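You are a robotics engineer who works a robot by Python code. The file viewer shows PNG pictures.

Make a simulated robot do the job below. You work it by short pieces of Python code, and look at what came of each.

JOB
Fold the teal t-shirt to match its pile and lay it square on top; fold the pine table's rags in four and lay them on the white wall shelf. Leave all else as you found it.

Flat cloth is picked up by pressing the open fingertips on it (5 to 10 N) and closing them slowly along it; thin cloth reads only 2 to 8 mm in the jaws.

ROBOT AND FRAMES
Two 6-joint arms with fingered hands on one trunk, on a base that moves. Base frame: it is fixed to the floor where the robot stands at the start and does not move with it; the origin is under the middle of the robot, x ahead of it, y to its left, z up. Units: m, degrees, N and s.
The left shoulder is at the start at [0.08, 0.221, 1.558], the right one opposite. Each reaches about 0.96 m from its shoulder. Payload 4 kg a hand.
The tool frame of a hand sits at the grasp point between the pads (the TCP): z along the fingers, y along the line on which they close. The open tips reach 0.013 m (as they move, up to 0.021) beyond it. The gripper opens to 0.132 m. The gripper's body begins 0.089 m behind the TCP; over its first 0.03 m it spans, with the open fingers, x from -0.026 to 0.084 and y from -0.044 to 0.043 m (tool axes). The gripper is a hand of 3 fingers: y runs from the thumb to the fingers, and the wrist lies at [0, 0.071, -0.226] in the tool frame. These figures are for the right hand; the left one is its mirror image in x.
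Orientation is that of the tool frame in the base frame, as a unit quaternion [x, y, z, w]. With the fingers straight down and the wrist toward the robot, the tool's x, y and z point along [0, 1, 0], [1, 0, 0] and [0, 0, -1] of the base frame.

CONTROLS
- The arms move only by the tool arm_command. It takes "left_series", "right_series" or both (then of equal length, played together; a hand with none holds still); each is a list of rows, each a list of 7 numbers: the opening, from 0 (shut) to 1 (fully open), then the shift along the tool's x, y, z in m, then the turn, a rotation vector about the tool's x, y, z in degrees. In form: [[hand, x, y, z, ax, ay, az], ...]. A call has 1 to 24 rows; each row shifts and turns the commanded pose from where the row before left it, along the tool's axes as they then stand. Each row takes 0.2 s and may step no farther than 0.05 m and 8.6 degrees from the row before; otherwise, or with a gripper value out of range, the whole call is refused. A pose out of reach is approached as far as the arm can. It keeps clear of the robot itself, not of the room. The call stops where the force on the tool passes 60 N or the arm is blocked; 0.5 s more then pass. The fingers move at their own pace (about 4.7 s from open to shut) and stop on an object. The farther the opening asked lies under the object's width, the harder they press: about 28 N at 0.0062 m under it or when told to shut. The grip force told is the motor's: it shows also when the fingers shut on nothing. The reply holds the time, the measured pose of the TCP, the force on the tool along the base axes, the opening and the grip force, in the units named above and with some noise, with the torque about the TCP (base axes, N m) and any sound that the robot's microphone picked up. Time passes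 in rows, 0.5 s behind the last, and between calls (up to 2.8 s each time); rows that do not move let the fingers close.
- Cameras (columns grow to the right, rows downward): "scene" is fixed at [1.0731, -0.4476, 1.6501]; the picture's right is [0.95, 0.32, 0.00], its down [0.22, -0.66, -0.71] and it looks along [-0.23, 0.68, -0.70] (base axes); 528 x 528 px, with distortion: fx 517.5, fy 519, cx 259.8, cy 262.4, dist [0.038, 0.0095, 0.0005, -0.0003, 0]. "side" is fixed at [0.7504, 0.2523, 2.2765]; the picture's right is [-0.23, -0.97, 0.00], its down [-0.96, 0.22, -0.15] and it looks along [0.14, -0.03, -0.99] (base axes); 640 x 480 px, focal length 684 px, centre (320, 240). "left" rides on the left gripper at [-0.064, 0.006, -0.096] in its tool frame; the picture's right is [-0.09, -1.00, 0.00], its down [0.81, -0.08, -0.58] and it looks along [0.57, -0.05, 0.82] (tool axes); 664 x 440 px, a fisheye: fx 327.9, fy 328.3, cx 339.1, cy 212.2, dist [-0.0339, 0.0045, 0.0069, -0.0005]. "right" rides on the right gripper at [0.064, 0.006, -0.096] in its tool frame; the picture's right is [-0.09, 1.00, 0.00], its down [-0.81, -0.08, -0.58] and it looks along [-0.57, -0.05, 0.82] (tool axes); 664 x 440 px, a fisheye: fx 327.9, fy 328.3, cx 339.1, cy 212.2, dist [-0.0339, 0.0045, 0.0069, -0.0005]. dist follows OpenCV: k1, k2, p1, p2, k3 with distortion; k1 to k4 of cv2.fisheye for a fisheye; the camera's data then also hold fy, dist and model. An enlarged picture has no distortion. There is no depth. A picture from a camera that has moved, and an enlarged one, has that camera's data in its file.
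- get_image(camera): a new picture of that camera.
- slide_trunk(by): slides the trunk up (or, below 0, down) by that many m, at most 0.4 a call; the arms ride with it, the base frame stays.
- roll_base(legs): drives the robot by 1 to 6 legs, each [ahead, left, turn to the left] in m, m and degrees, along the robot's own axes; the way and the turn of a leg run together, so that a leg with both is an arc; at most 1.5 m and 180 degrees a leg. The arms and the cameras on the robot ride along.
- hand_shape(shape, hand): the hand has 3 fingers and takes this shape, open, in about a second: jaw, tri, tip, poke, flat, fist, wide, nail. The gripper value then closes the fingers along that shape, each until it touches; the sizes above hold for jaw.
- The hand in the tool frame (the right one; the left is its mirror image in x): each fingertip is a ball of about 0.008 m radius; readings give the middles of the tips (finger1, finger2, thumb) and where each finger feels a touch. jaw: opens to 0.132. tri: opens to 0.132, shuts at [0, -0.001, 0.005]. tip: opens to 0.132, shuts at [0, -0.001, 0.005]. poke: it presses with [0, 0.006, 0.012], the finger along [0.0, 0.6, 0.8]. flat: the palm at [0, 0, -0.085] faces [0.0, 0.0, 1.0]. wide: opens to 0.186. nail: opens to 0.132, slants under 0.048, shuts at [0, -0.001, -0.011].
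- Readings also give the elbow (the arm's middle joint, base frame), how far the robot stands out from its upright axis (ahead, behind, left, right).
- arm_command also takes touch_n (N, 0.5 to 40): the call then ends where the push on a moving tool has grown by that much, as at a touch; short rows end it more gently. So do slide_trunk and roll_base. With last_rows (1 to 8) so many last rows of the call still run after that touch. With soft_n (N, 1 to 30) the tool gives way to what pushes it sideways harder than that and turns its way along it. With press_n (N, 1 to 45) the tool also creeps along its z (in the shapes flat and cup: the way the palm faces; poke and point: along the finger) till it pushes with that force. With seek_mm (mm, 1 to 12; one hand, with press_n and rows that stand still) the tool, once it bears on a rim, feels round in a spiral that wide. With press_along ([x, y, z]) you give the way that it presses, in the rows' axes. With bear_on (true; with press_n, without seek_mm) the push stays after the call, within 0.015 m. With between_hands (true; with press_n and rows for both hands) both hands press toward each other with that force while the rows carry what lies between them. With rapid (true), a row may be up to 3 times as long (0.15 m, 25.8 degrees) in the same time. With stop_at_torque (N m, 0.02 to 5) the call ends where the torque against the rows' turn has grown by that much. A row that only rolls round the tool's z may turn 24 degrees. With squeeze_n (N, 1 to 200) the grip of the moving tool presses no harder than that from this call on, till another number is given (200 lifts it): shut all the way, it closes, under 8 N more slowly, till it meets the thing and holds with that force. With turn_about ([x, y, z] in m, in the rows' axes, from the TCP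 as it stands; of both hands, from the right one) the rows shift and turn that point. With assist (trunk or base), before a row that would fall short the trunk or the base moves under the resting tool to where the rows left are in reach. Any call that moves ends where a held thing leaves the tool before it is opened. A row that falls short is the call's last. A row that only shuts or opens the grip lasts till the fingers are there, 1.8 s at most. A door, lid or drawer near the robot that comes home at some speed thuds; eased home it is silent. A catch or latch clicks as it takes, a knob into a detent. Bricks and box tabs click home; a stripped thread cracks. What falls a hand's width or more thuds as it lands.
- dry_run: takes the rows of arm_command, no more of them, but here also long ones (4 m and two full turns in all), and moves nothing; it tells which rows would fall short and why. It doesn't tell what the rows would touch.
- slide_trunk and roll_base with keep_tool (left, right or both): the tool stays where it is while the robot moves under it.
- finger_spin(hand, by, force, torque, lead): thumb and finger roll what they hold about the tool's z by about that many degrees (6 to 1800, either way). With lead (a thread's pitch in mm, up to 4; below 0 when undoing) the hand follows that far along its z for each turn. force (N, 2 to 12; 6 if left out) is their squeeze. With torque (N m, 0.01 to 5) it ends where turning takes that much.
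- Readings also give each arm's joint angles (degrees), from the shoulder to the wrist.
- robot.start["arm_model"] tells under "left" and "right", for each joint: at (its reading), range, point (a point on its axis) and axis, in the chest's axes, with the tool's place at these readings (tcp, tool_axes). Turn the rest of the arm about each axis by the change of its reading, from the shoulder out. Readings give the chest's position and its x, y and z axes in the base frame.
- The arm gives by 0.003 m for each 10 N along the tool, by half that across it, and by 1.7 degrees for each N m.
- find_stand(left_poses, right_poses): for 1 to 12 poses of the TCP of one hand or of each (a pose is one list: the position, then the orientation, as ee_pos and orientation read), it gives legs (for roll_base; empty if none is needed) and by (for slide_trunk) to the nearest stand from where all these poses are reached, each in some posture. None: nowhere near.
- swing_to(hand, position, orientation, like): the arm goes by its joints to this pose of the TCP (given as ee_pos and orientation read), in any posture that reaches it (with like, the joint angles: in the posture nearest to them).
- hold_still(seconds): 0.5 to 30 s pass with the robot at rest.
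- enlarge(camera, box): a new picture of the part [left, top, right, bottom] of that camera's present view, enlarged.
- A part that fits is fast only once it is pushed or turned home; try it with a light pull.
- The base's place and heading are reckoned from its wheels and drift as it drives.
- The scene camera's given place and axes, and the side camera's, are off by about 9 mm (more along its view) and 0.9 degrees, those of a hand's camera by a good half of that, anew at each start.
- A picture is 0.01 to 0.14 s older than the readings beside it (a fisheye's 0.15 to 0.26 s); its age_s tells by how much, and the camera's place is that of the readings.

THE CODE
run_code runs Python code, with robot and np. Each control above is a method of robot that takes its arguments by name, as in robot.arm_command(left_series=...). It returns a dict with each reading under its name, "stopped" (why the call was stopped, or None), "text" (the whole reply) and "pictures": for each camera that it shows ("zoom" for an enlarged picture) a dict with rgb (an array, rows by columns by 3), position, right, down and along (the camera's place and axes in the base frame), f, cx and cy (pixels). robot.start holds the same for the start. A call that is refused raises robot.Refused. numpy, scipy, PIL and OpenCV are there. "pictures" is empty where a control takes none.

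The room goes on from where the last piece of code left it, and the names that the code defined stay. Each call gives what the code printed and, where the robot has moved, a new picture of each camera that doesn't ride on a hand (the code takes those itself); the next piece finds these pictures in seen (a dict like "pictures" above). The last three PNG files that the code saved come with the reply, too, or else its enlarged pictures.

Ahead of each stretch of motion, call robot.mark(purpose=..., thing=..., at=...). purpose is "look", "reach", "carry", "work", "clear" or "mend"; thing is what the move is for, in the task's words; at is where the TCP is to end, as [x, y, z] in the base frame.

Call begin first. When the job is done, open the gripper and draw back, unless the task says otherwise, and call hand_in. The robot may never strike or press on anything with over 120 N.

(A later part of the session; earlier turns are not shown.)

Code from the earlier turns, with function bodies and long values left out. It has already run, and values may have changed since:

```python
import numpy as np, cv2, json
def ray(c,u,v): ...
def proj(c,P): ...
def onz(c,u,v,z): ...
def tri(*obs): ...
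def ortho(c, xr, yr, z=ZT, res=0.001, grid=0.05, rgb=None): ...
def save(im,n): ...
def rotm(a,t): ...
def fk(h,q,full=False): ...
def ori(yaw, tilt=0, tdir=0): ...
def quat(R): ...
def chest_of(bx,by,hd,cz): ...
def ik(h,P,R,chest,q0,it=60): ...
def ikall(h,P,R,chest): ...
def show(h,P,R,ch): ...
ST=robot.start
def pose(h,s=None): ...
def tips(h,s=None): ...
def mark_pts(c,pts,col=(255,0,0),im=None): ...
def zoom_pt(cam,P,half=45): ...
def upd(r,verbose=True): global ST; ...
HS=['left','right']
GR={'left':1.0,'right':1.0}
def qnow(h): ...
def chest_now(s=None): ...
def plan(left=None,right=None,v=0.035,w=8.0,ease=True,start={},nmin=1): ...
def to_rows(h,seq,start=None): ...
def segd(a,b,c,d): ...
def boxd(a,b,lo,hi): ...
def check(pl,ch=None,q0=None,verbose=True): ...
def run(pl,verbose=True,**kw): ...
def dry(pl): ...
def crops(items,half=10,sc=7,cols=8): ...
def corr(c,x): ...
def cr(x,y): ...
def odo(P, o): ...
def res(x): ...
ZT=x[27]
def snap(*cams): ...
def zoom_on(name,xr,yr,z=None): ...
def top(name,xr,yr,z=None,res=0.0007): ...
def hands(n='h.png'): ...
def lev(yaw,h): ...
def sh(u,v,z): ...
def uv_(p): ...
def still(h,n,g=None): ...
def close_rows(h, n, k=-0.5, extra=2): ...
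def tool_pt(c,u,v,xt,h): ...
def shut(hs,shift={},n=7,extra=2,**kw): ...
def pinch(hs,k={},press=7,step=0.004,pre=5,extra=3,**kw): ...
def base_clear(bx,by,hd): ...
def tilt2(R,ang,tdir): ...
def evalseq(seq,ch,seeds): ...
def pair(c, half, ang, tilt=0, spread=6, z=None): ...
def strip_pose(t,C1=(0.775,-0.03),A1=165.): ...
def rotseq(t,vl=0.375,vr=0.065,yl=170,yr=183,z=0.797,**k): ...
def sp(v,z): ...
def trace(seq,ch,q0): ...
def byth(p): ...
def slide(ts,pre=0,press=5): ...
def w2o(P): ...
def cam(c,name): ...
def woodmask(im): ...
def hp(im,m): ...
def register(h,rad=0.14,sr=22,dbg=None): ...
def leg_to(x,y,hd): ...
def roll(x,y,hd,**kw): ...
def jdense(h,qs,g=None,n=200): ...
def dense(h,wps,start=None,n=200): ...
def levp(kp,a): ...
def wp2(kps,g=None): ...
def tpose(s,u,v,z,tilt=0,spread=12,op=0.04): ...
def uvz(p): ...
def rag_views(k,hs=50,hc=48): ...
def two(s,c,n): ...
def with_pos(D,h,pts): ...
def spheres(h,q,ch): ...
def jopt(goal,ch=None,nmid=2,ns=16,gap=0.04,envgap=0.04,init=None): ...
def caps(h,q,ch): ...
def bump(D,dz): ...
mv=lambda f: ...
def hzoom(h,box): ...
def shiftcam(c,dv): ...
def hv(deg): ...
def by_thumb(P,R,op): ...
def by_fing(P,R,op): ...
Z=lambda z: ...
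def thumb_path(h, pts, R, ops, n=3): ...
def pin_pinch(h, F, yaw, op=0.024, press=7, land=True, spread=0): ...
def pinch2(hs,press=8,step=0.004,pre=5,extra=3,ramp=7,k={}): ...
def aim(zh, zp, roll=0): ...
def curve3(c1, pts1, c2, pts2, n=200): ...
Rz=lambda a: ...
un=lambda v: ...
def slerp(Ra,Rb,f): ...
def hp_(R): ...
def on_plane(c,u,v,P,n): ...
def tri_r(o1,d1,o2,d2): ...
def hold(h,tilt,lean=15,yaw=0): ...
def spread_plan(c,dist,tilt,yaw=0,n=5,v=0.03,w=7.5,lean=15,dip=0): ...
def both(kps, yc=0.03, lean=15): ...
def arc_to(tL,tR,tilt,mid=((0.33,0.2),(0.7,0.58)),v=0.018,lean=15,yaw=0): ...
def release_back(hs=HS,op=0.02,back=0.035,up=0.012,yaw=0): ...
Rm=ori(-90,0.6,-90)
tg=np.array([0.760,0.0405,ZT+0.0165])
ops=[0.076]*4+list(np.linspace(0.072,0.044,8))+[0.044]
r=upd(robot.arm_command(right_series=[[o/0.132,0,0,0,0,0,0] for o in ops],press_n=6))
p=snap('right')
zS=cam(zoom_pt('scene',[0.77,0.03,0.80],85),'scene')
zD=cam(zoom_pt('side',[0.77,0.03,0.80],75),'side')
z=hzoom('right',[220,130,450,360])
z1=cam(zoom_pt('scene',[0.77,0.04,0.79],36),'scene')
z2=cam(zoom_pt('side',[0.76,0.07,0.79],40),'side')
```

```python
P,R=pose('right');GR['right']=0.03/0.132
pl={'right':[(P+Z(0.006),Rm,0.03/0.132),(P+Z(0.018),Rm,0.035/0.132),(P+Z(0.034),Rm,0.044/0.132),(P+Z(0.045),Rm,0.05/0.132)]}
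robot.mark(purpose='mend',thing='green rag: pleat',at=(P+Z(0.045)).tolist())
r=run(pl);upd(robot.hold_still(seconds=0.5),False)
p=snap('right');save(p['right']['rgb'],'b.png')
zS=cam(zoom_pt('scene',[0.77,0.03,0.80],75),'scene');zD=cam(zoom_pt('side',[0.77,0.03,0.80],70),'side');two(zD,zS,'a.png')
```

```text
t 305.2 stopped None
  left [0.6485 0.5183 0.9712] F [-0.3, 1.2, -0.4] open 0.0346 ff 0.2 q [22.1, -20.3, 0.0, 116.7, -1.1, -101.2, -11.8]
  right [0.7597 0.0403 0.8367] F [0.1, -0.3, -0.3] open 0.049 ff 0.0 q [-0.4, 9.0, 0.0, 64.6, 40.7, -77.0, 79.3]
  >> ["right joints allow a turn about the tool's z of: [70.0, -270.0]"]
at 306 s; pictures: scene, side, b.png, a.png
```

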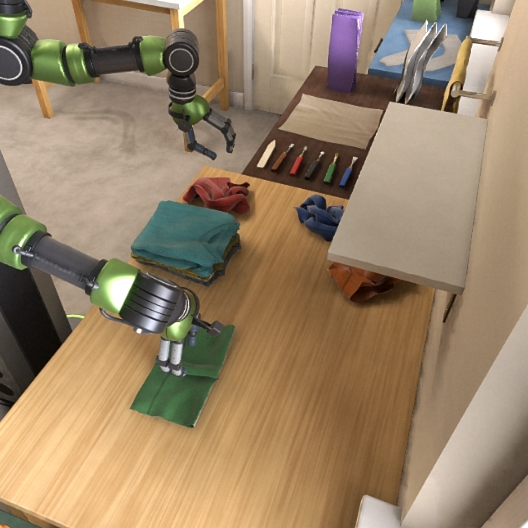

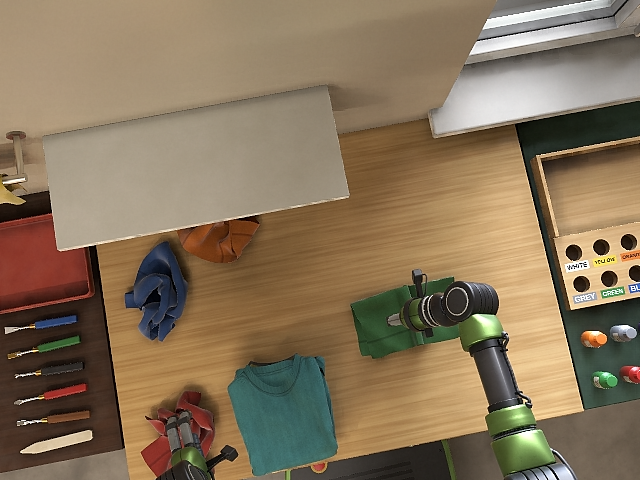

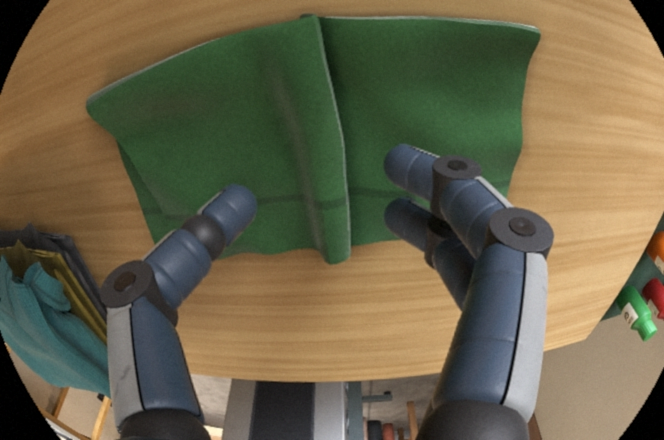

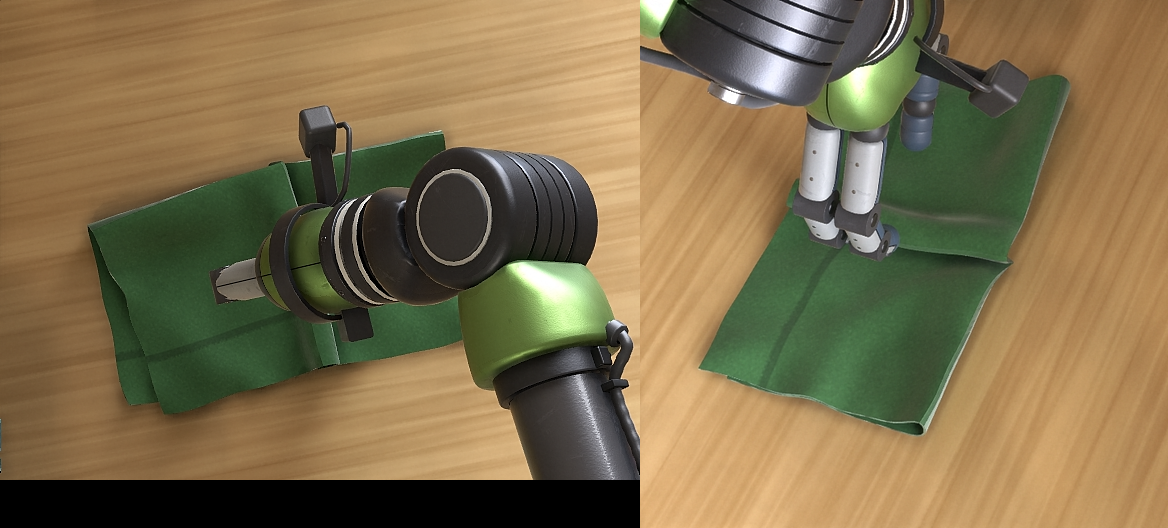

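```python
tg=np.array([0.762,0.0405,ZT+0.0160]);Rm2=ori(-90,1.2,-90)
robot.mark(purpose='reach',thing='green rag: ridge at its middle',at=tg.tolist())
r=run(plan(right=[(tg+Z(0.018),Rm2,0.036),(tg,Rm2,0.034)],v=0.011),verbose=False);print(tips('right'))
r=pinch2(['right'],press=3.5,ramp=3,step=0.003,pre=3,extra=3)
p=snap('right');save(p['right']['rgb'],'b.png')
zS=cam(zoom_pt('scene',[0.77,0.03,0.80],75),'scene');zD=cam(zoom_pt('side',[0.77,0.03,0.80],70),'side');two(zD,zS,'a.png')
```

```text
>> ["right joints allow a turn about the tool's z of: [70.0, -60.0]"]
[[0.7743 0.0151 0.792 ]
 [0.7494 0.0148 0.7931]
 [0.7615 0.0655 0.7932]]
t 310.9 stopped None
  left [0.6483 0.5184 0.9712] F [0.2, 1.2, -0.5] open 0.0346 ff 0.0 q [22.1, -20.3, 0.0, 116.7, -1.1, -101.2, -11.8]
  right [0.7627 0.0398 0.7945] F [0.5, -0.6, 3.5] open 0.0099 ff 27.7 q [-2.2, 13.7, 0.0, 51.0, 39.0, -68.6, 76.1]
  >> ["right joints allow a turn about the tool's z of: [70.0, -50.0]"]
right [[0.0117, 0.0066, 0.0018], [-0.0125, 0.0075, 0.0031], [0.0001, -0.0049, -0.0004]]
at 311 s; pictures: scene, side, b.png, a.png
```

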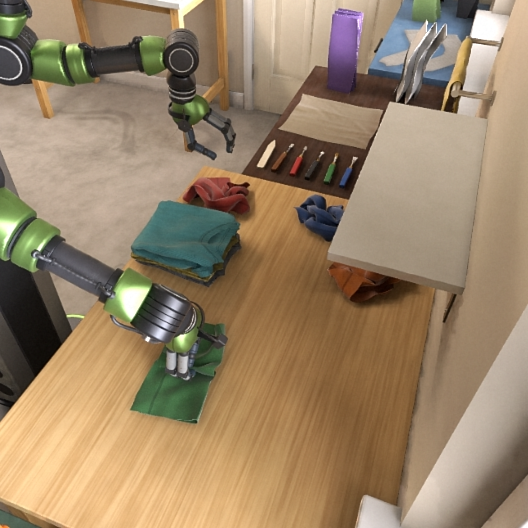

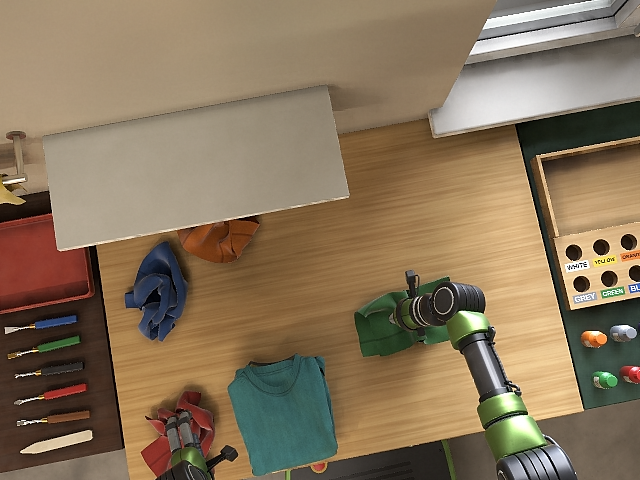

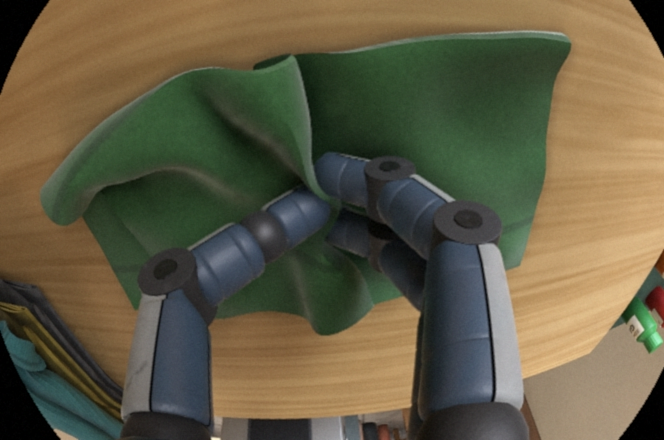

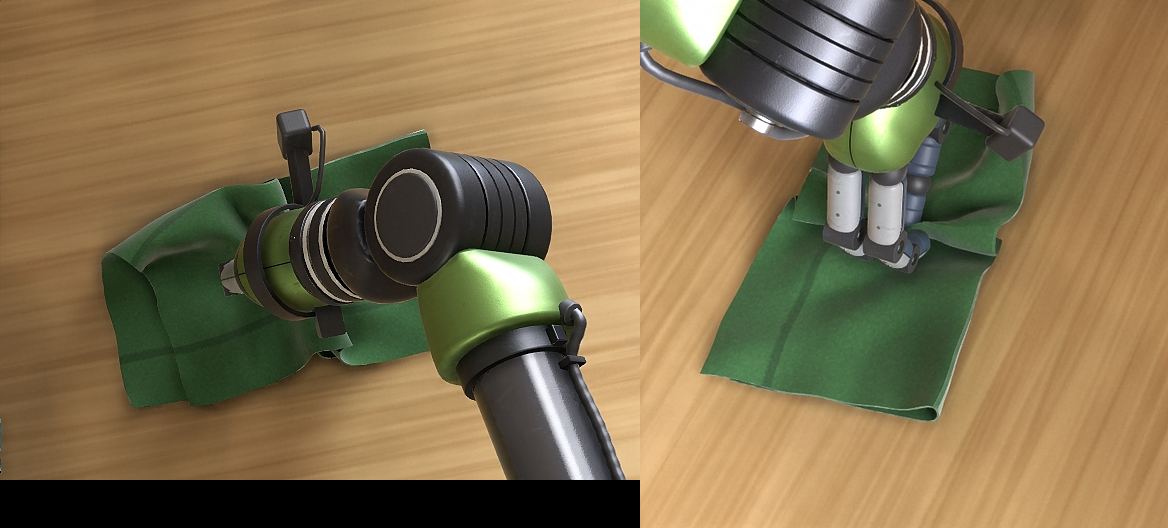

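```python
P,R=pose('right')
robot.mark(purpose='work',thing='green rag: second fold',at=(P+Z(0.07)).tolist())
r=run(plan(right=[(P+Z(0.075),Rm2,0)],v=0.015));upd(robot.hold_still(seconds=0.5),False)
p=hands('b.png')
zS=cam(zoom_pt('scene',[0.77,0.03,0.82],65),'scene');zD=cam(zoom_pt('side',[0.77,0.03,0.82],60),'side');two(zD,zS,'a.png')
```

```text
t 312.7 stopped None
  left [0.6485 0.5183 0.9712] F [0.4, 1.2, -0.5] open 0.0346 ff 0.0 q [22.1, -20.3, 0.0, 116.7, -1.1, -101.2, -11.8]
  right [0.7623 0.0399 0.8686] F [0.1, -0.7, -0.1] open 0.0084 ff 28.1 q [-0.8, 7.8, 0.0, 71.9, 39.0, -81.8, 84.3]
  >> ["right joints allow a turn about the tool's z of: [70.0, -270.0]"]
at 313 s; pictures: scene, side, b.png, a.png
```

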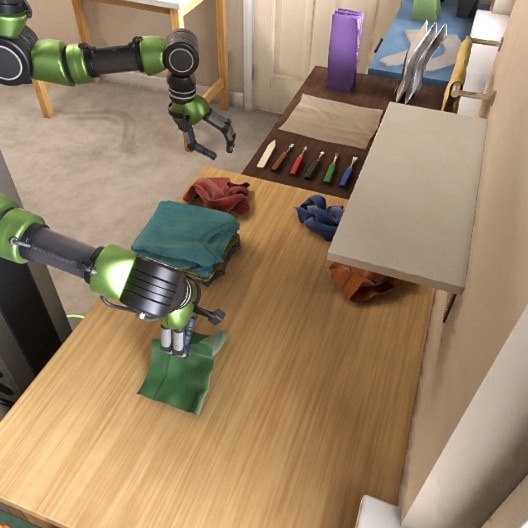

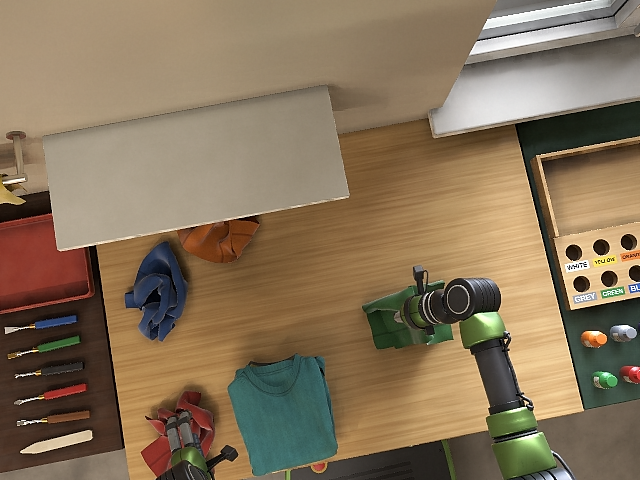

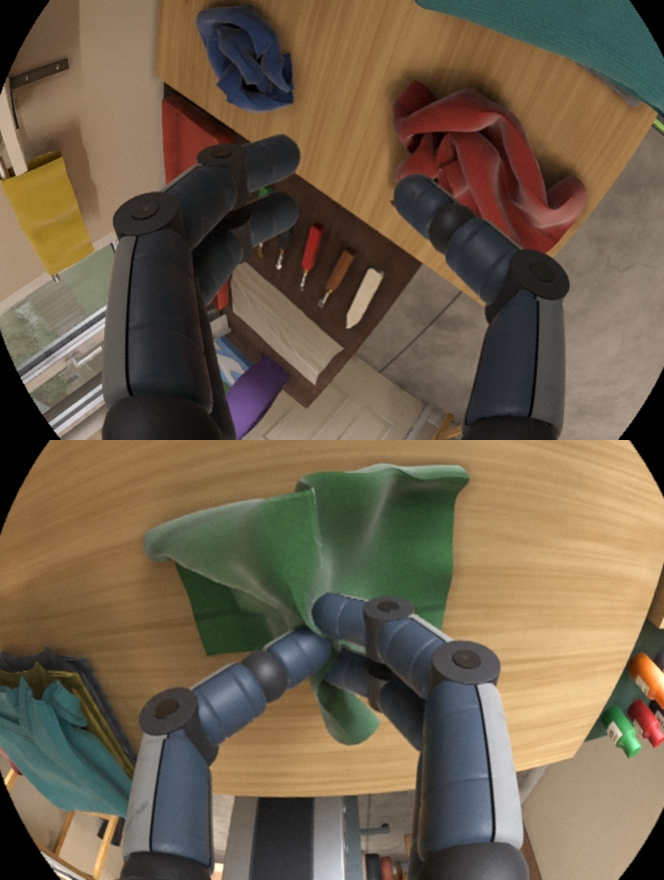

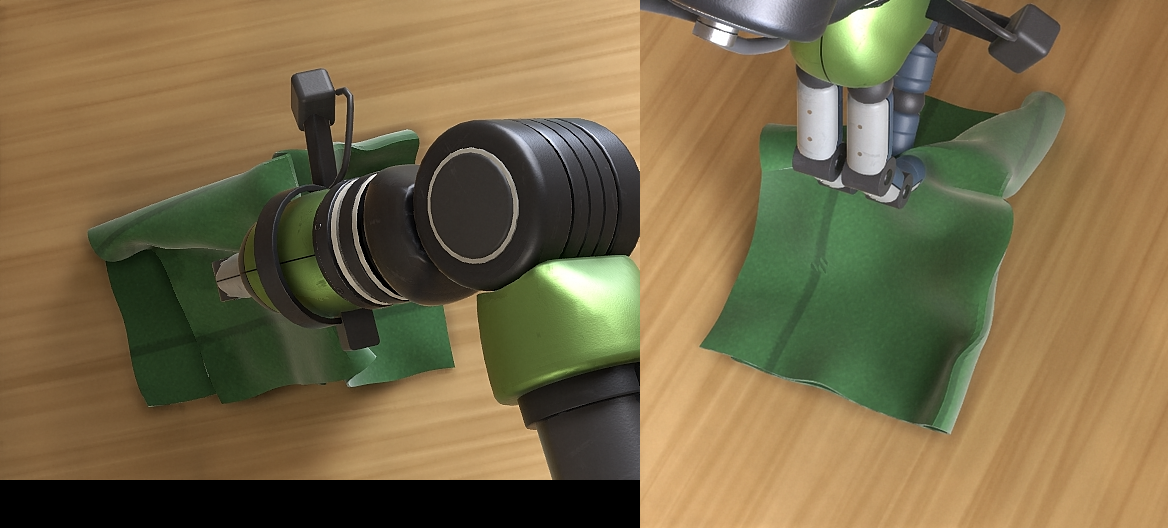

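```python
def best(h,P,R,ch):
    s=[q for q in ikall(h,P,R,ch) if q[4]<0]
    return np.round(s[0]).astype(int).tolist() if s else None
for bx in(0.2645,0.18,0.12):
    ch2=chest_of(bx,0.19,0,1.561);print('base',bx)
    for nm,y,zz,t in(('hang',0.15,1.035,48),('lay',0.0,0.893,50),('rel',0.11,0.811,40)):
        print('  ',nm,best('right',[0.478,y,zz],hold('right',t,15,-90),ch2),best('left',[0.683,y,zz],hold('left',t,15,-90),ch2))
    for h in HS:
        print('  ',h,'edge',best(h,[0.475,0.07,0.783],ori(0,55,0),ch2),'mid',best(h,[0.58,0.07,0.90],ori(0,25,0),ch2),'end',best(h,[0.685,0.07,0.812],ori(0,0,0),ch2),best(h,[0.685,0.07,0.812],ori(0,15,180),ch2))
        print('     shelf',best(h,[1.03,0.3,1.115],ori(0,60,0),ch2),best(h,[1.13,0.3,1.20],ori(0,60,0),ch2))
```

```text
base 0.2645
   hang [-76, -11, 115, -13, -108, 152] [-20, 6, 96, 11, -111, -77]
   lay [-64, -29, 104, -14, -78, 147] [-36, 22, 50, 14, -77, -68]
   rel [-72, -15, 83, -12, -63, 157] [-29, 22, 38, 5, -71, -73]
   left edge [-93, 6, 50, -18, -58, 102] mid [-59, 3, 84, 13, -95, 59] end None None
     shelf [-12, 25, 79, -4, -85, 12] [-10, 45, 59, -3, -85, 10]
   right edge [-99, -28, 80, -18, -55, 110] mid [-26, -23, 108, 7, -99, 27] end [-14, 13, 54, 9, -106, 13] None
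     shelf [-32, 41, 52, -11, -77, 33] None
base 0.18
   hang [-62, -7, 111, -14, -105, 138] [-17, 19, 79, 10, -107, -81]
   lay [-44, -22, 99, -15, -76, 127] None
   rel [-55, -10, 78, -10, -61, 140] None
   left edge [-79, 8, 48, -18, -54, 89] mid [-50, 11, 74, 12, -95, 50] end None None
     shelf [-10, 41, 52, -4, -74, 11] None
   right edge [-56, -26, 78, -17, -46, 67] mid [-19, -11, 99, 5, -102, 20] end None None
     shelf None None
base 0.12
   hang [-53, -2, 106, -14, -103, 130] [-15, 29, 64, 10, -102, -84]
   lay [-35, -15, 94, -14, -75, 117] None
   rel [-46, -4, 72, -9, -60, 130] None
   left edge [-69, 11, 43, -18, -50, 80] mid [-44, 18, 64, 11, -93, 44] end None None
     shelf None None
   right edge [-38, -20, 76, -13, -44, 47] mid [-16, -2, 90, 4, -102, 17] end None None
     shelf None None
at 313 s; pictures: none, as the robot has not moved
```

```python
pL,RL=pose('left');pR,RR=pose('right')
pRn=np.array([0.775,0.03,1.10]);RRn=tilt2(Rz(-22)@RR,12,-20);RLn=aim(-28,-8,180);pLn=np.array([0.635,0.135,1.0])
pl=plan(left=[([0.63,0.33,1.01],slerp(RL,RLn,0.55),0.035),(pLn,RLn,0.032)],right=[([0.768,0.036,0.99],slerp(RR,RRn,0.5),0),(pRn,RRn,0)],v=0.035,w=7);ok,q=check(pl)
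if ok:
    robot.mark(purpose='mend',thing='green rag: hang it to take a corner',at=pRn.tolist())
    r=run(pl);upd(robot.hold_still(seconds=1.0),False)
    zS=cam(zoom_pt('scene',[0.76,0.04,0.99],80),'scene');zD=cam(zoom_pt('side',[0.76,0.05,1.0],55),'side');two(zD,zS,'a.png');p=hands('b.png')
```

```text
rows 15 bad [] 0 margin {'left': (12, 4, 1), 'right': (24, 4, 12)} dq {'left': 16, 'right': 5} arms (np.float64(0.172), 'fing', 'fing', 14) env (np.float64(0.099), 'L', 'fing', 'red', 0) qend {'left': [-40, -26, 91, 120, -32, -32], 'right': [-2, 2, 117, 31, -91, 119]}
t 314.6 stopped None
  left [0.6388 0.4516 0.9916] F [0.8, 2.7, -0.5] open 0.0346 ff 0.1 q [22.4, -25.0, 0.0, 121.6, 15.9, -102.5, -6.7]
  right [0.764  0.0385 0.9236] F [0.2, -0.1, -0.4] open 0.0084 ff 27.8 q [-0.8, 3.8, 0.0, 86.2, 38.2, -84.8, 92.6]
  >> ["left hand out of reach, approached as far as the arm can: row 4 (row 4: the arm would meet the robot's body; short by 0.016 m and 4.0 degrees)", "left joints allow a turn about the tool's z of: [170.0, -50.0]", "right joints allow a turn about the tool's z of: [70.0, -60.0]"]
at 316 s; pictures: scene, side, a.png, b.png
```

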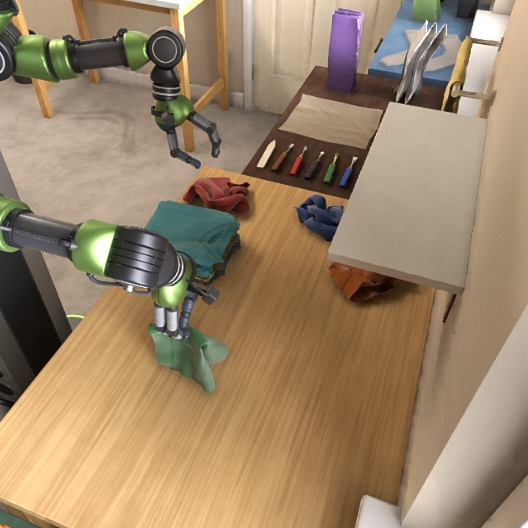

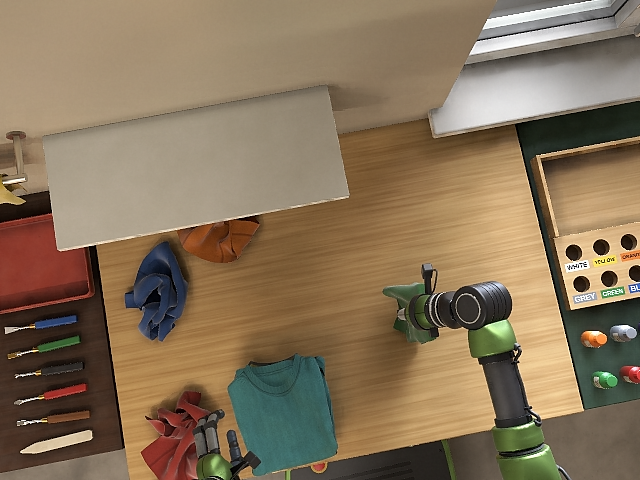

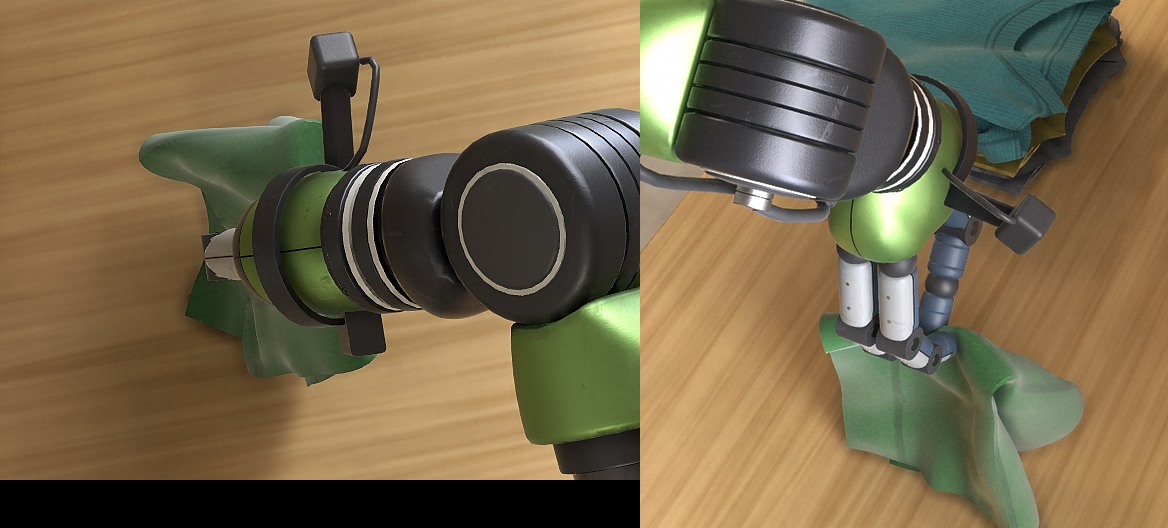

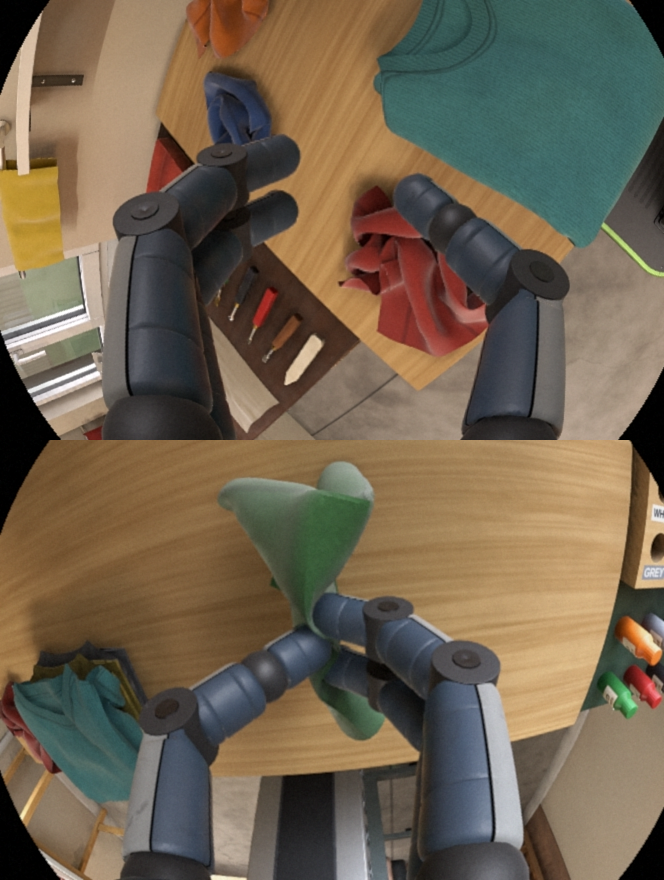

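```python
def go(pl,mark=None,verbose=True,**kw):
    ok,q=check(pl)
    rows={h:to_rows(h,pl[h]) for h in pl};t=robot.dry_run(**{h+'_series':rows[h][:24] for h in rows})['text']
    bad=('short' in t) and not ('no row' in t.lower() or 'none' in t.lower())
    if not ok or bad: print('NOT RUN',t);return None
    if mark: robot.mark(purpose=mark[0],thing=mark[1],at=[round(float(x),3) for x in pl[mark[2] if len(mark)>2 else next(iter(pl))][-1][0]])
    return run(pl,verbose,**kw)
GR['left']=0.035/0.132
pL,RL=pose('left');pR,RR=pose('right');pLn=np.array([0.645,0.135,1.0])
pl=plan(left=[([0.675,0.36,1.0],slerp(RL,RLn,0.2),0.035),([0.67,0.22,1.0],slerp(RL,RLn,0.65),0.035),(pLn,RLn,0.032)],right=[([0.768,0.036,1.03],slerp(RR,RRn,0.5),0),(pRn,RRn,0)],v=0.035,w=7);ok,q=check(pl);dry(pl)
```

```text
Traceback (most recent call last):
  File "code150", line 10, in <module>
    pl=plan(left=[([0.675,0.36,1.0],slerp(RL,RLn,0.2),0.035),([0.67,0.22,1.0],slerp(RL,RLn,0.65),0.035),(pLn,RLn,0.032)],right=[([0.768,0.036,1.03],slerp(RR,RRn,0.5),0),(pRn,RRn,0)],v=0.035,w=7);ok,q=check(pl);dry(pl)
  File "code11", line 32, in plan
    cost=np.maximum(cost,np.maximum(np.linalg.norm(np.diff(P,axis=0),axis=1)/v,np.degrees((R[:-1].inv()*R[1:]).magnitude())/w))
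ValueError: operands could not be broadcast together with shapes (600,) (400,)
at 316 s; pictures: none, as the robot has not moved
```

```python
pl=plan(left=[([0.675,0.36,1.0],slerp(RL,RLn,0.2),0.035),([0.67,0.22,1.0],slerp(RL,RLn,0.65),0.035),(pLn,RLn,0.032)],right=[([0.767,0.037,1.0],slerp(RR,RRn,0.3),0),([0.772,0.033,1.07],slerp(RR,RRn,0.7),0),(pRn,RRn,0)],v=0.035,w=7);ok,q=check(pl);dry(pl)
```

```text
rows 13 bad [] 0 margin {'left': (13, 4, 0), 'right': (23, 4, 6)} dq {'left': 16, 'right': 5} arms (np.float64(0.164), 'fing', 'fing', 10) env (np.float64(0.126), 'L', 'fing', 'pile', 0) qend {'left': [-38, -25, 91, 117, -34, -30], 'right': [-3, 2, 117, 31, -91, 119]}
every row is in reach
left fingertips at the last pose, as now bent (base frame): [[0.663, 0.155, 1.01], [0.66, 0.157, 0.987], [0.637, 0.111, 0.998]]
right fingertips at the last pose, as now bent (base frame): [[0.783, 0.019, 1.101], [0.762, 0.028, 1.095], [0.776, 0.034, 1.1]]
at 316 s; pictures: scene, side
```

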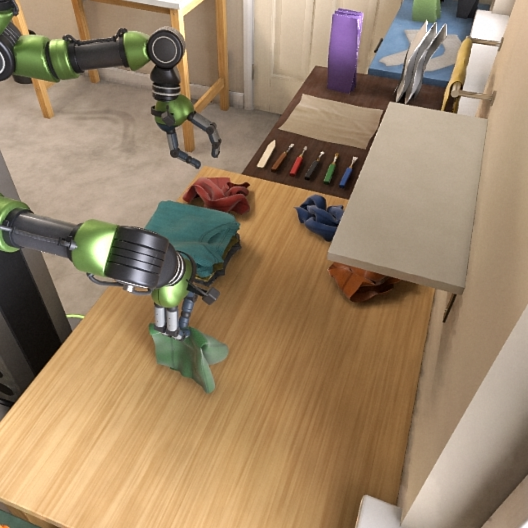

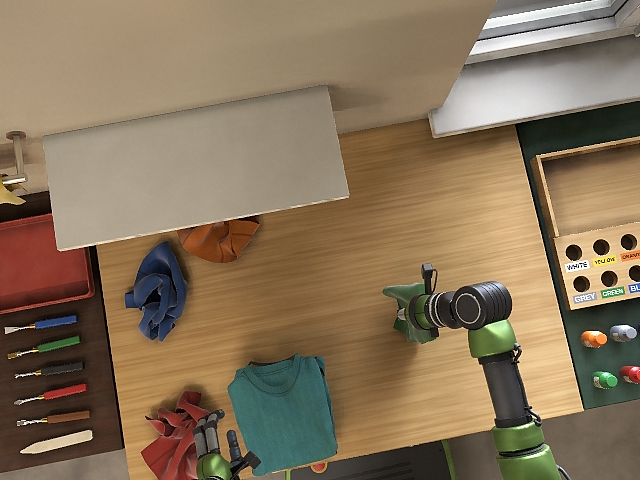

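```python
def go(pl,mark=None,verbose=True,**kw):
    ok,q=check(pl)
    rows={h:to_rows(h,pl[h]) for h in pl};t=robot.dry_run(**{h+'_series':rows[h][:24] for h in rows})['text']
    if not ok or 'every row is in reach' not in t: print('NOT RUN',t);return None
    if mark: robot.mark(purpose=mark[0],thing=mark[1],at=[round(float(x),3) for x in pl[mark[2] if len(mark)>2 else next(iter(pl))][-1][0]])
    return run(pl,verbose,**kw)
def look(P,hs=55,hc=80,wait=0):
    global zS,zD,p
    if wait: upd(robot.hold_still(seconds=wait),False)
    zS=cam(zoom_pt('scene',P,hc),'scene');zD=cam(zoom_pt('side',P,hs),'side');two(zD,zS,'a.png');p=hands('b.png')
r=go(pl,('mend','green rag: hang it to take a corner','right'));look([0.76,0.04,1.02],55,70,1.0)
```

```text
rows 13 bad [] 0 margin {'left': (13, 4, 0), 'right': (23, 4, 6)} dq {'left': 16, 'right': 5} arms (np.float64(0.164), 'fing', 'fing', 10) env (np.float64(0.126), 'L', 'fing', 'pile', 0) qend {'left': [-38, -25, 91, 117, -34, -30], 'right': [-3, 2, 117, 31, -91, 119]}
t 319.0 stopped None
  left [0.6459 0.1355 0.9995] F [2.0, 4.5, -1.1] open 0.0312 ff 0.0 q [-38.7, -24.8, 0.0, 90.8, 117.5, -33.3, -30.8]
  right [0.7754 0.0299 1.0997] F [0.4, -0.7, -0.8] open 0.008 ff 27.8 q [-2.6, 1.3, 0.0, 118.2, 30.3, -91.3, 119.0]
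  >> ["left joints allow a turn about the tool's z of: [280.0, -40.0]", "right joints allow a turn about the tool's z of: [50.0, -30.0]"]
at 320 s; pictures: scene, side, a.png, b.png
```

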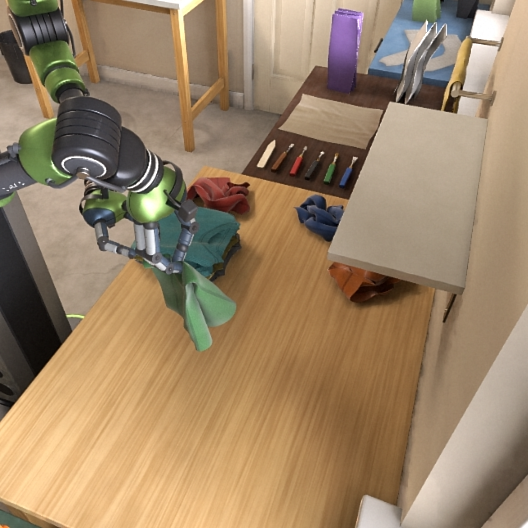

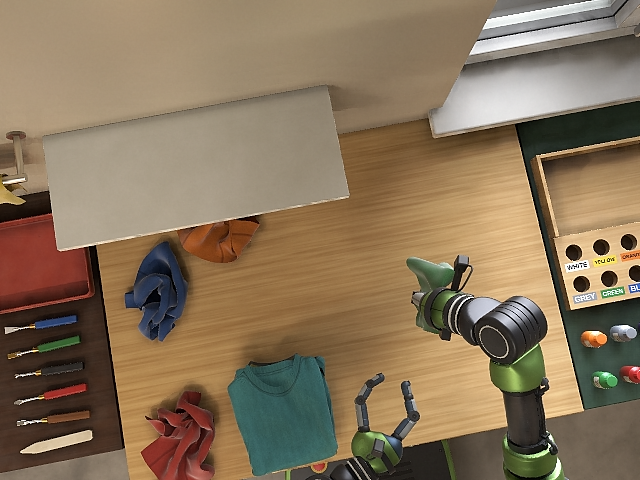

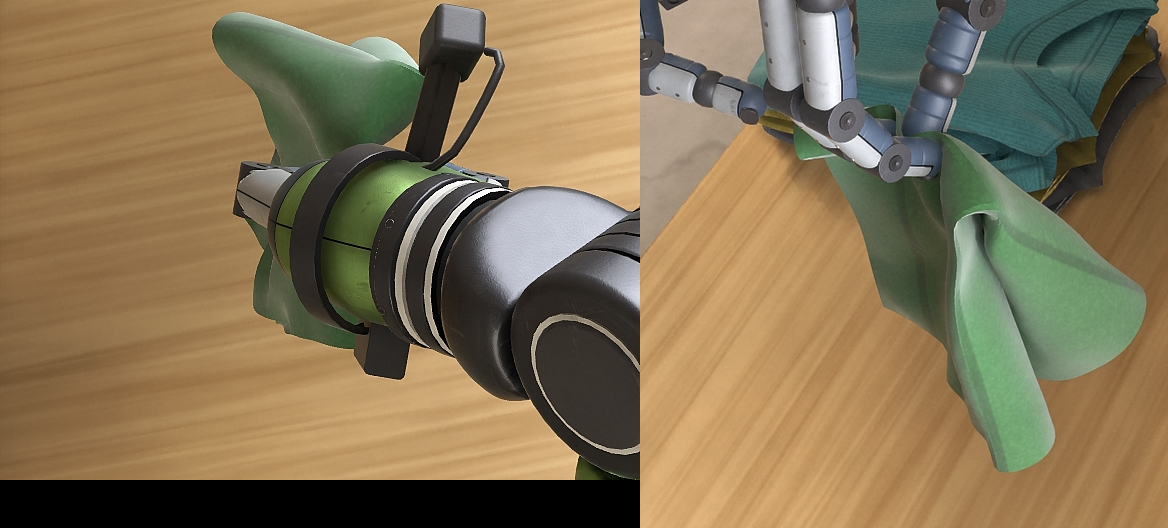

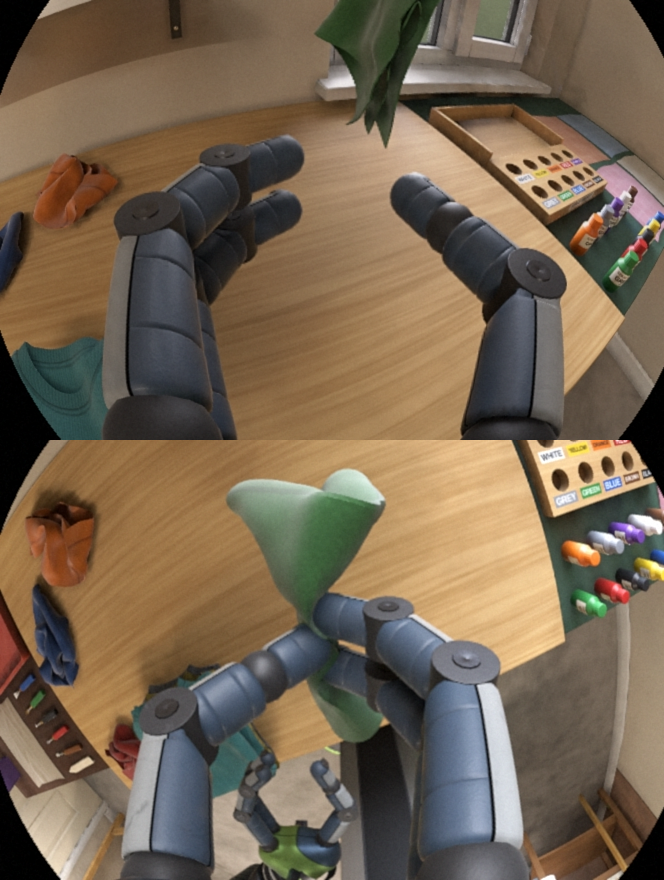

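```python
zL=hzoom('left',[290,0,470,170]);save(zL['rgb'],'b.png');zS=cam(robot.enlarge(camera='scene',box=[145,255,245,355])['pictures']['zoom'],'scene');zR=hzoom('right',[200,10,420,320]);save(zS['rgb'],'a.png');save(zR['rgb'],'c.png')
```

```text
at 320 s; pictures: b.png, a.png, c.png
```

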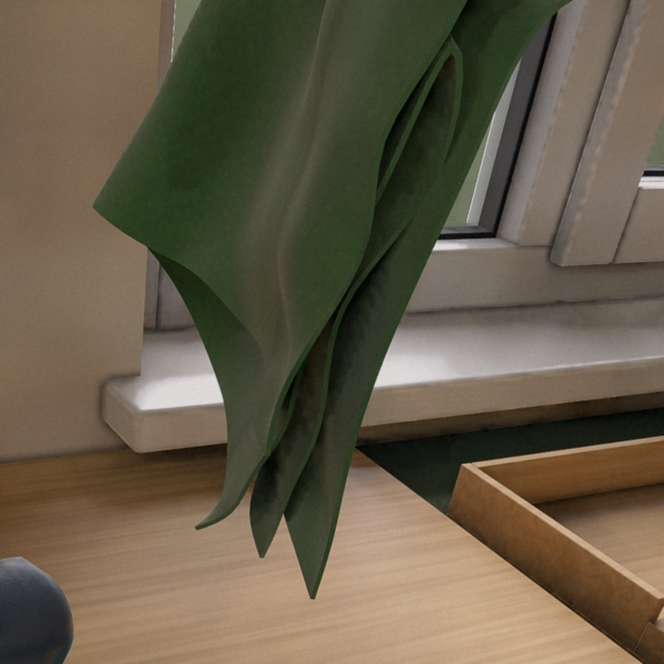

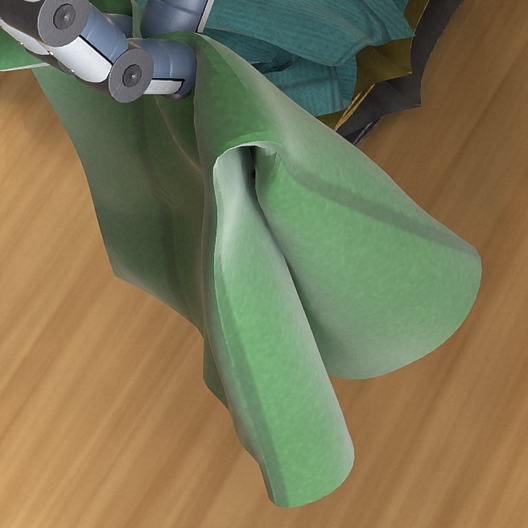

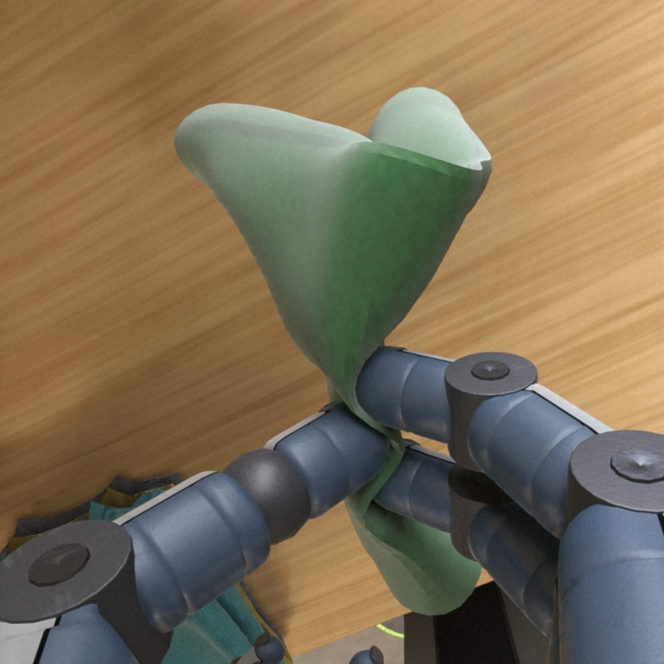

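```python
pL,RL=pose('left');pR,RR=pose('right')
RLn=ori(45,35,20)
pl=plan(left=[([0.655,0.22,1.0],slerp(RL,RLn,0.35),0.03),([0.675,0.30,0.98],slerp(RL,RLn,0.75),0.03),([0.685,0.33,0.97],RLn,0.03)],right=[([0.765,0.04,1.05],slerp(RR,ori(-90,15,90),0.3),0),([0.72,0.10,0.97],slerp(RR,ori(-90,15,90),0.8),0),([0.68,0.15,0.925],ori(-90,18,90),0)],v=0.03,w=7.5)
ok,q=check(pl);dry(pl)
st={'right':pl['right'][-1]}
for P_,t in(([0.68,0.12,0.885],25),([0.68,0.08,0.84],32),([0.68,0.05,0.815],35),([0.68,0.02,0.83],35)): print(best('right',P_,ori(-90,t,90),chest_now()))
print(best('left',[0.68,0.06,0.80],ori(90,0,0),chest_now()),best('left',[0.68,0.06,0.80],ori(90,15,90),chest_now()))
```

```text
rows 12 bad [] 0 margin {'left': (27, 4, 11), 'right': (24, 4, 0)} dq {'left': 18, 'right': 3} arms (np.float64(0.089), 'fing', 'fing', 11) env (np.float64(0.101), 'R', 'fing', 'pile', 11) qend {'left': [-17, -17, 113, 14, -88, 58], 'right': [-7, -5, 90, 58, -81, 90]}
every row is in reach
left fingertips at the last pose, as now bent (base frame): [[0.708, 0.338, 0.98], [0.693, 0.356, 0.974], [0.672, 0.315, 0.953]]
right fingertips at the last pose, as now bent (base frame): [[0.692, 0.144, 0.921], [0.668, 0.146, 0.92], [0.68, 0.154, 0.926]]
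[1, -3, 78, 65, -85, 76]
[11, 4, 58, 69, -91, 59]
[17, 11, 40, 67, -94, 48]
[22, 11, 45, 65, -99, 50]
[-40, 18, 44, 45, -44, 101] [-45, 28, 30, 26, -43, 119]
at 320 s; pictures: scene, side
```

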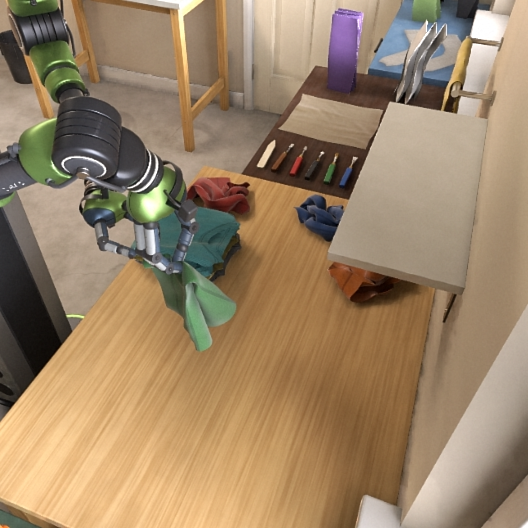

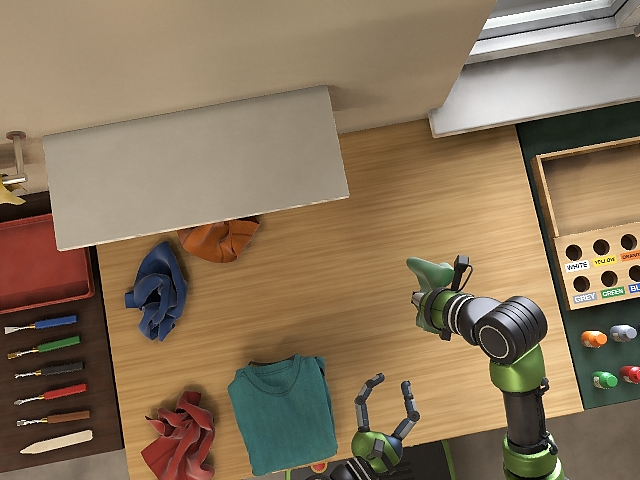

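```python
pl=plan(left=[([0.655,0.22,1.0],slerp(RL,RLn,0.35),0.03),([0.675,0.30,0.98],slerp(RL,RLn,0.75),0.03),([0.685,0.33,0.97],RLn,0.03)],right=[([0.765,0.04,1.05],slerp(RR,ori(-90,15,90),0.3),0),([0.72,0.09,0.97],slerp(RR,ori(-90,15,90),0.8),0),([0.68,0.13,0.925],ori(-90,18,90),0)],v=0.03,w=7.5)
r=go(pl,('carry','green rag: to the table','right'),False)
if r and not r['stopped']:
    pl=plan(right=[([0.68,0.105,0.897],ori(-90,25,90),0),([0.68,0.065,0.858],ori(-90,32,90),0),([0.68,0.03,0.828],ori(-90,35,90),0),([0.68,0.012,0.815],ori(-90,35,90),0)],v=0.018)
    r=go(pl,('work','green rag: lay it folded'))
look([0.69,0.07,0.80],55,55)
```

```text
rows 12 bad [] 0 margin {'left': (27, 4, 11), 'right': (24, 4, 0)} dq {'left': 17, 'right': 3} arms (np.float64(0.104), 'cam', 'fing', 11) env (np.float64(0.104), 'L', 'fing', 'pile', 11) qend {'left': [-17, -17, 113, 14, -88, 58], 'right': [-4, -6, 91, 58, -84, 88]}
  >> ["left joints allow a turn about the tool's z of: [250.0, -80.0]", "right joints allow a turn about the tool's z of: [70.0, -60.0]"]
rows 11 bad [] 0 margin {'right': (17, 4, 8)} dq {'right': 8} arms (np.float64(0.113), 'cam', 'fing', 0) env (np.float64(0.087), 'R', 'palm', 'table', 10) qend {'right': [23, 15, 35, 63, -97, 45]}
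t 326.3 stopped None
  left [0.6841 0.33   0.9693] F [0.6, 1.3, -0.3] open 0.0293 ff 0.1 q [-17.1, -17.4, 0.0, 113.7, 14.0, -88.5, 58.1]
  right [0.6795 0.0127 0.8148] F [0.2, 2.0, -0.7] open 0.0076 ff 28.7 q [23.3, 13.0, 0.0, 38.0, 63.7, -97.6, 45.9]
  >> ["right joints allow a turn about the tool's z of: [110.0, -240.0]"]
at 326 s; pictures: scene, side, a.png, b.png
```

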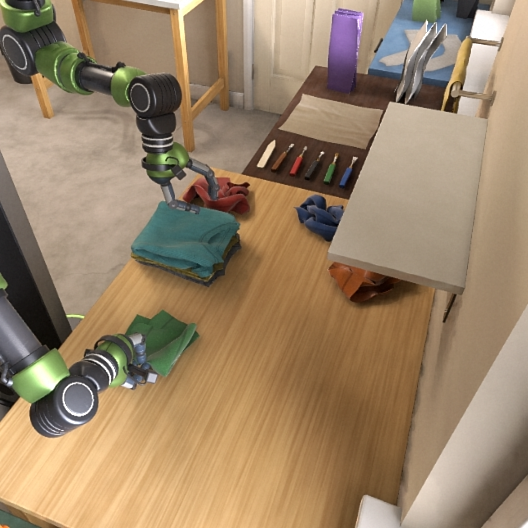

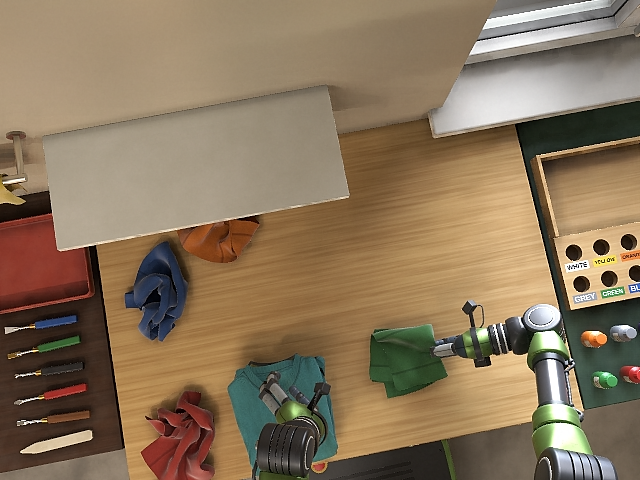

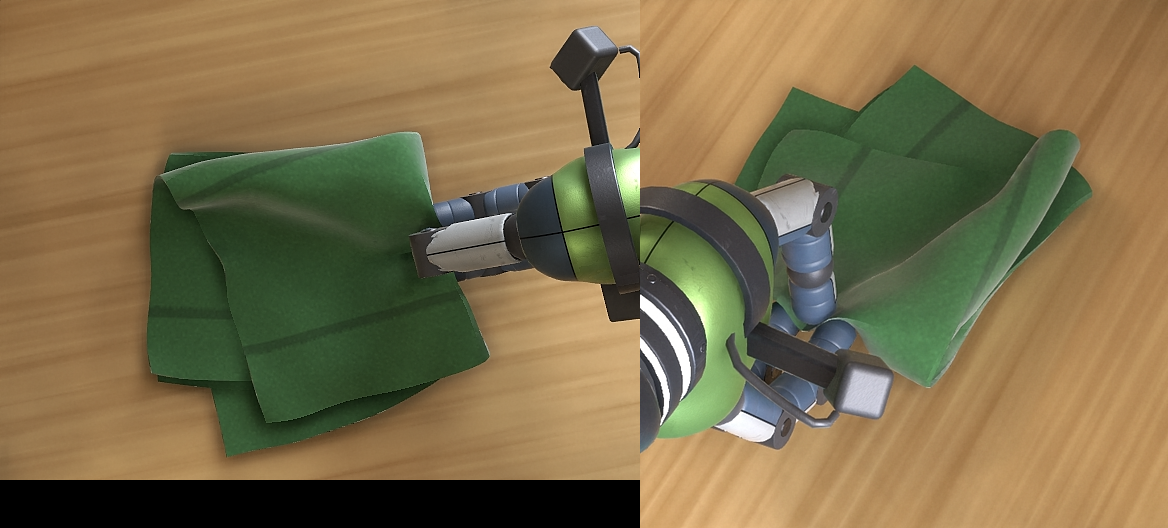

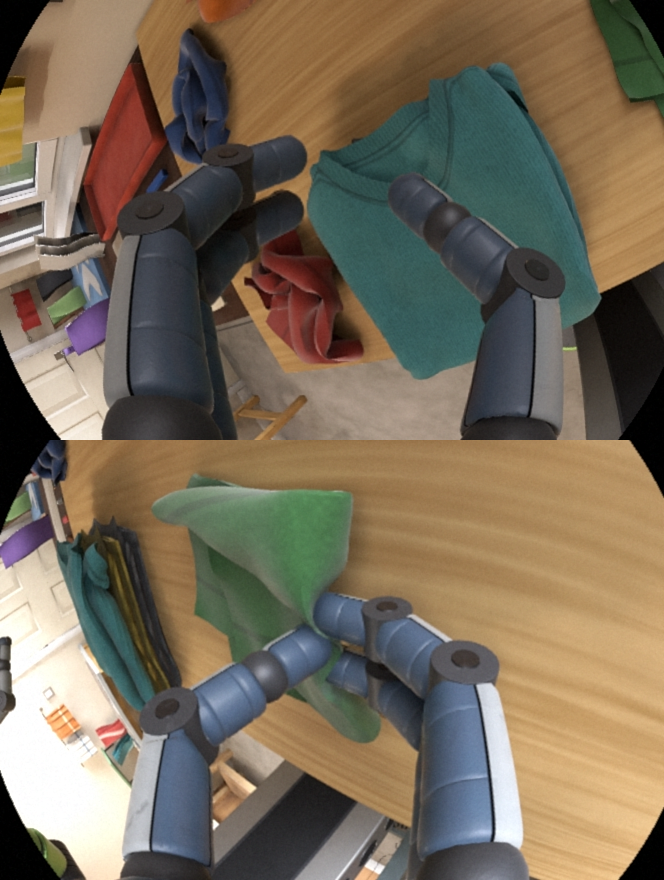

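```python
pL,RL=pose('left');pR,RR=pose('right')
pRn=np.array([0.76,0.04,1.09]);RRn=tilt2(ori(-112,0,0),12,-20);RLn=aim(-26,-5,180);pLn=np.array([0.645,0.115,0.985])
pl=plan(left=[([0.68,0.30,0.985],slerp(RL,RLn,0.25),0.03),([0.66,0.20,0.99],slerp(RL,RLn,0.7),0.028),(pLn,RLn,0.026)],right=[([0.69,0.04,0.91],slerp(RR,RRn,0.4),0),([0.735,0.04,1.03],slerp(RR,RRn,0.8),0),(pRn,RRn,0)],v=0.033,w=7.5)
r=go(pl,('mend','green rag: hang it to take a corner','right'));look([0.745,0.04,1.0],50,55,1.0);zL=hzoom('left',[270,0,470,200]);save(zL['rgb'],'c.png')
```

```text
rows 12 bad [] 0 margin {'left': (27, 3, 11), 'right': (18, 4, 0)} dq {'left': 26, 'right': 16} arms (np.float64(0.131), 'fing', 'fing', 8) env (np.float64(0.101), 'R', 'palm', 'table', 0) qend {'left': [-46, -21, 83, 137, -31, -50], 'right': [-4, -2, 119, 31, -88, 118]}
t 329.4 stopped None
  left [0.644  0.1156 0.9841] F [2.8, 4.3, -1.1] open 0.0258 ff 0.0 q [-46.6, -21.0, 0.0, 82.9, 139.7, -30.6, -52.3]
  right [0.7612 0.0407 1.0903] F [0.1, -0.2, -0.1] open 0.0076 ff 27.8 q [-3.7, -1.8, 0.0, 119.6, 31.2, -88.5, 118.5]
  >> ["left joints allow a turn about the tool's z of: [20.0, -30.0]", "right joints allow a turn about the tool's z of: [50.0, -40.0]"]
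at 331 s; pictures: scene, side, a.png, b.png, c.png
```

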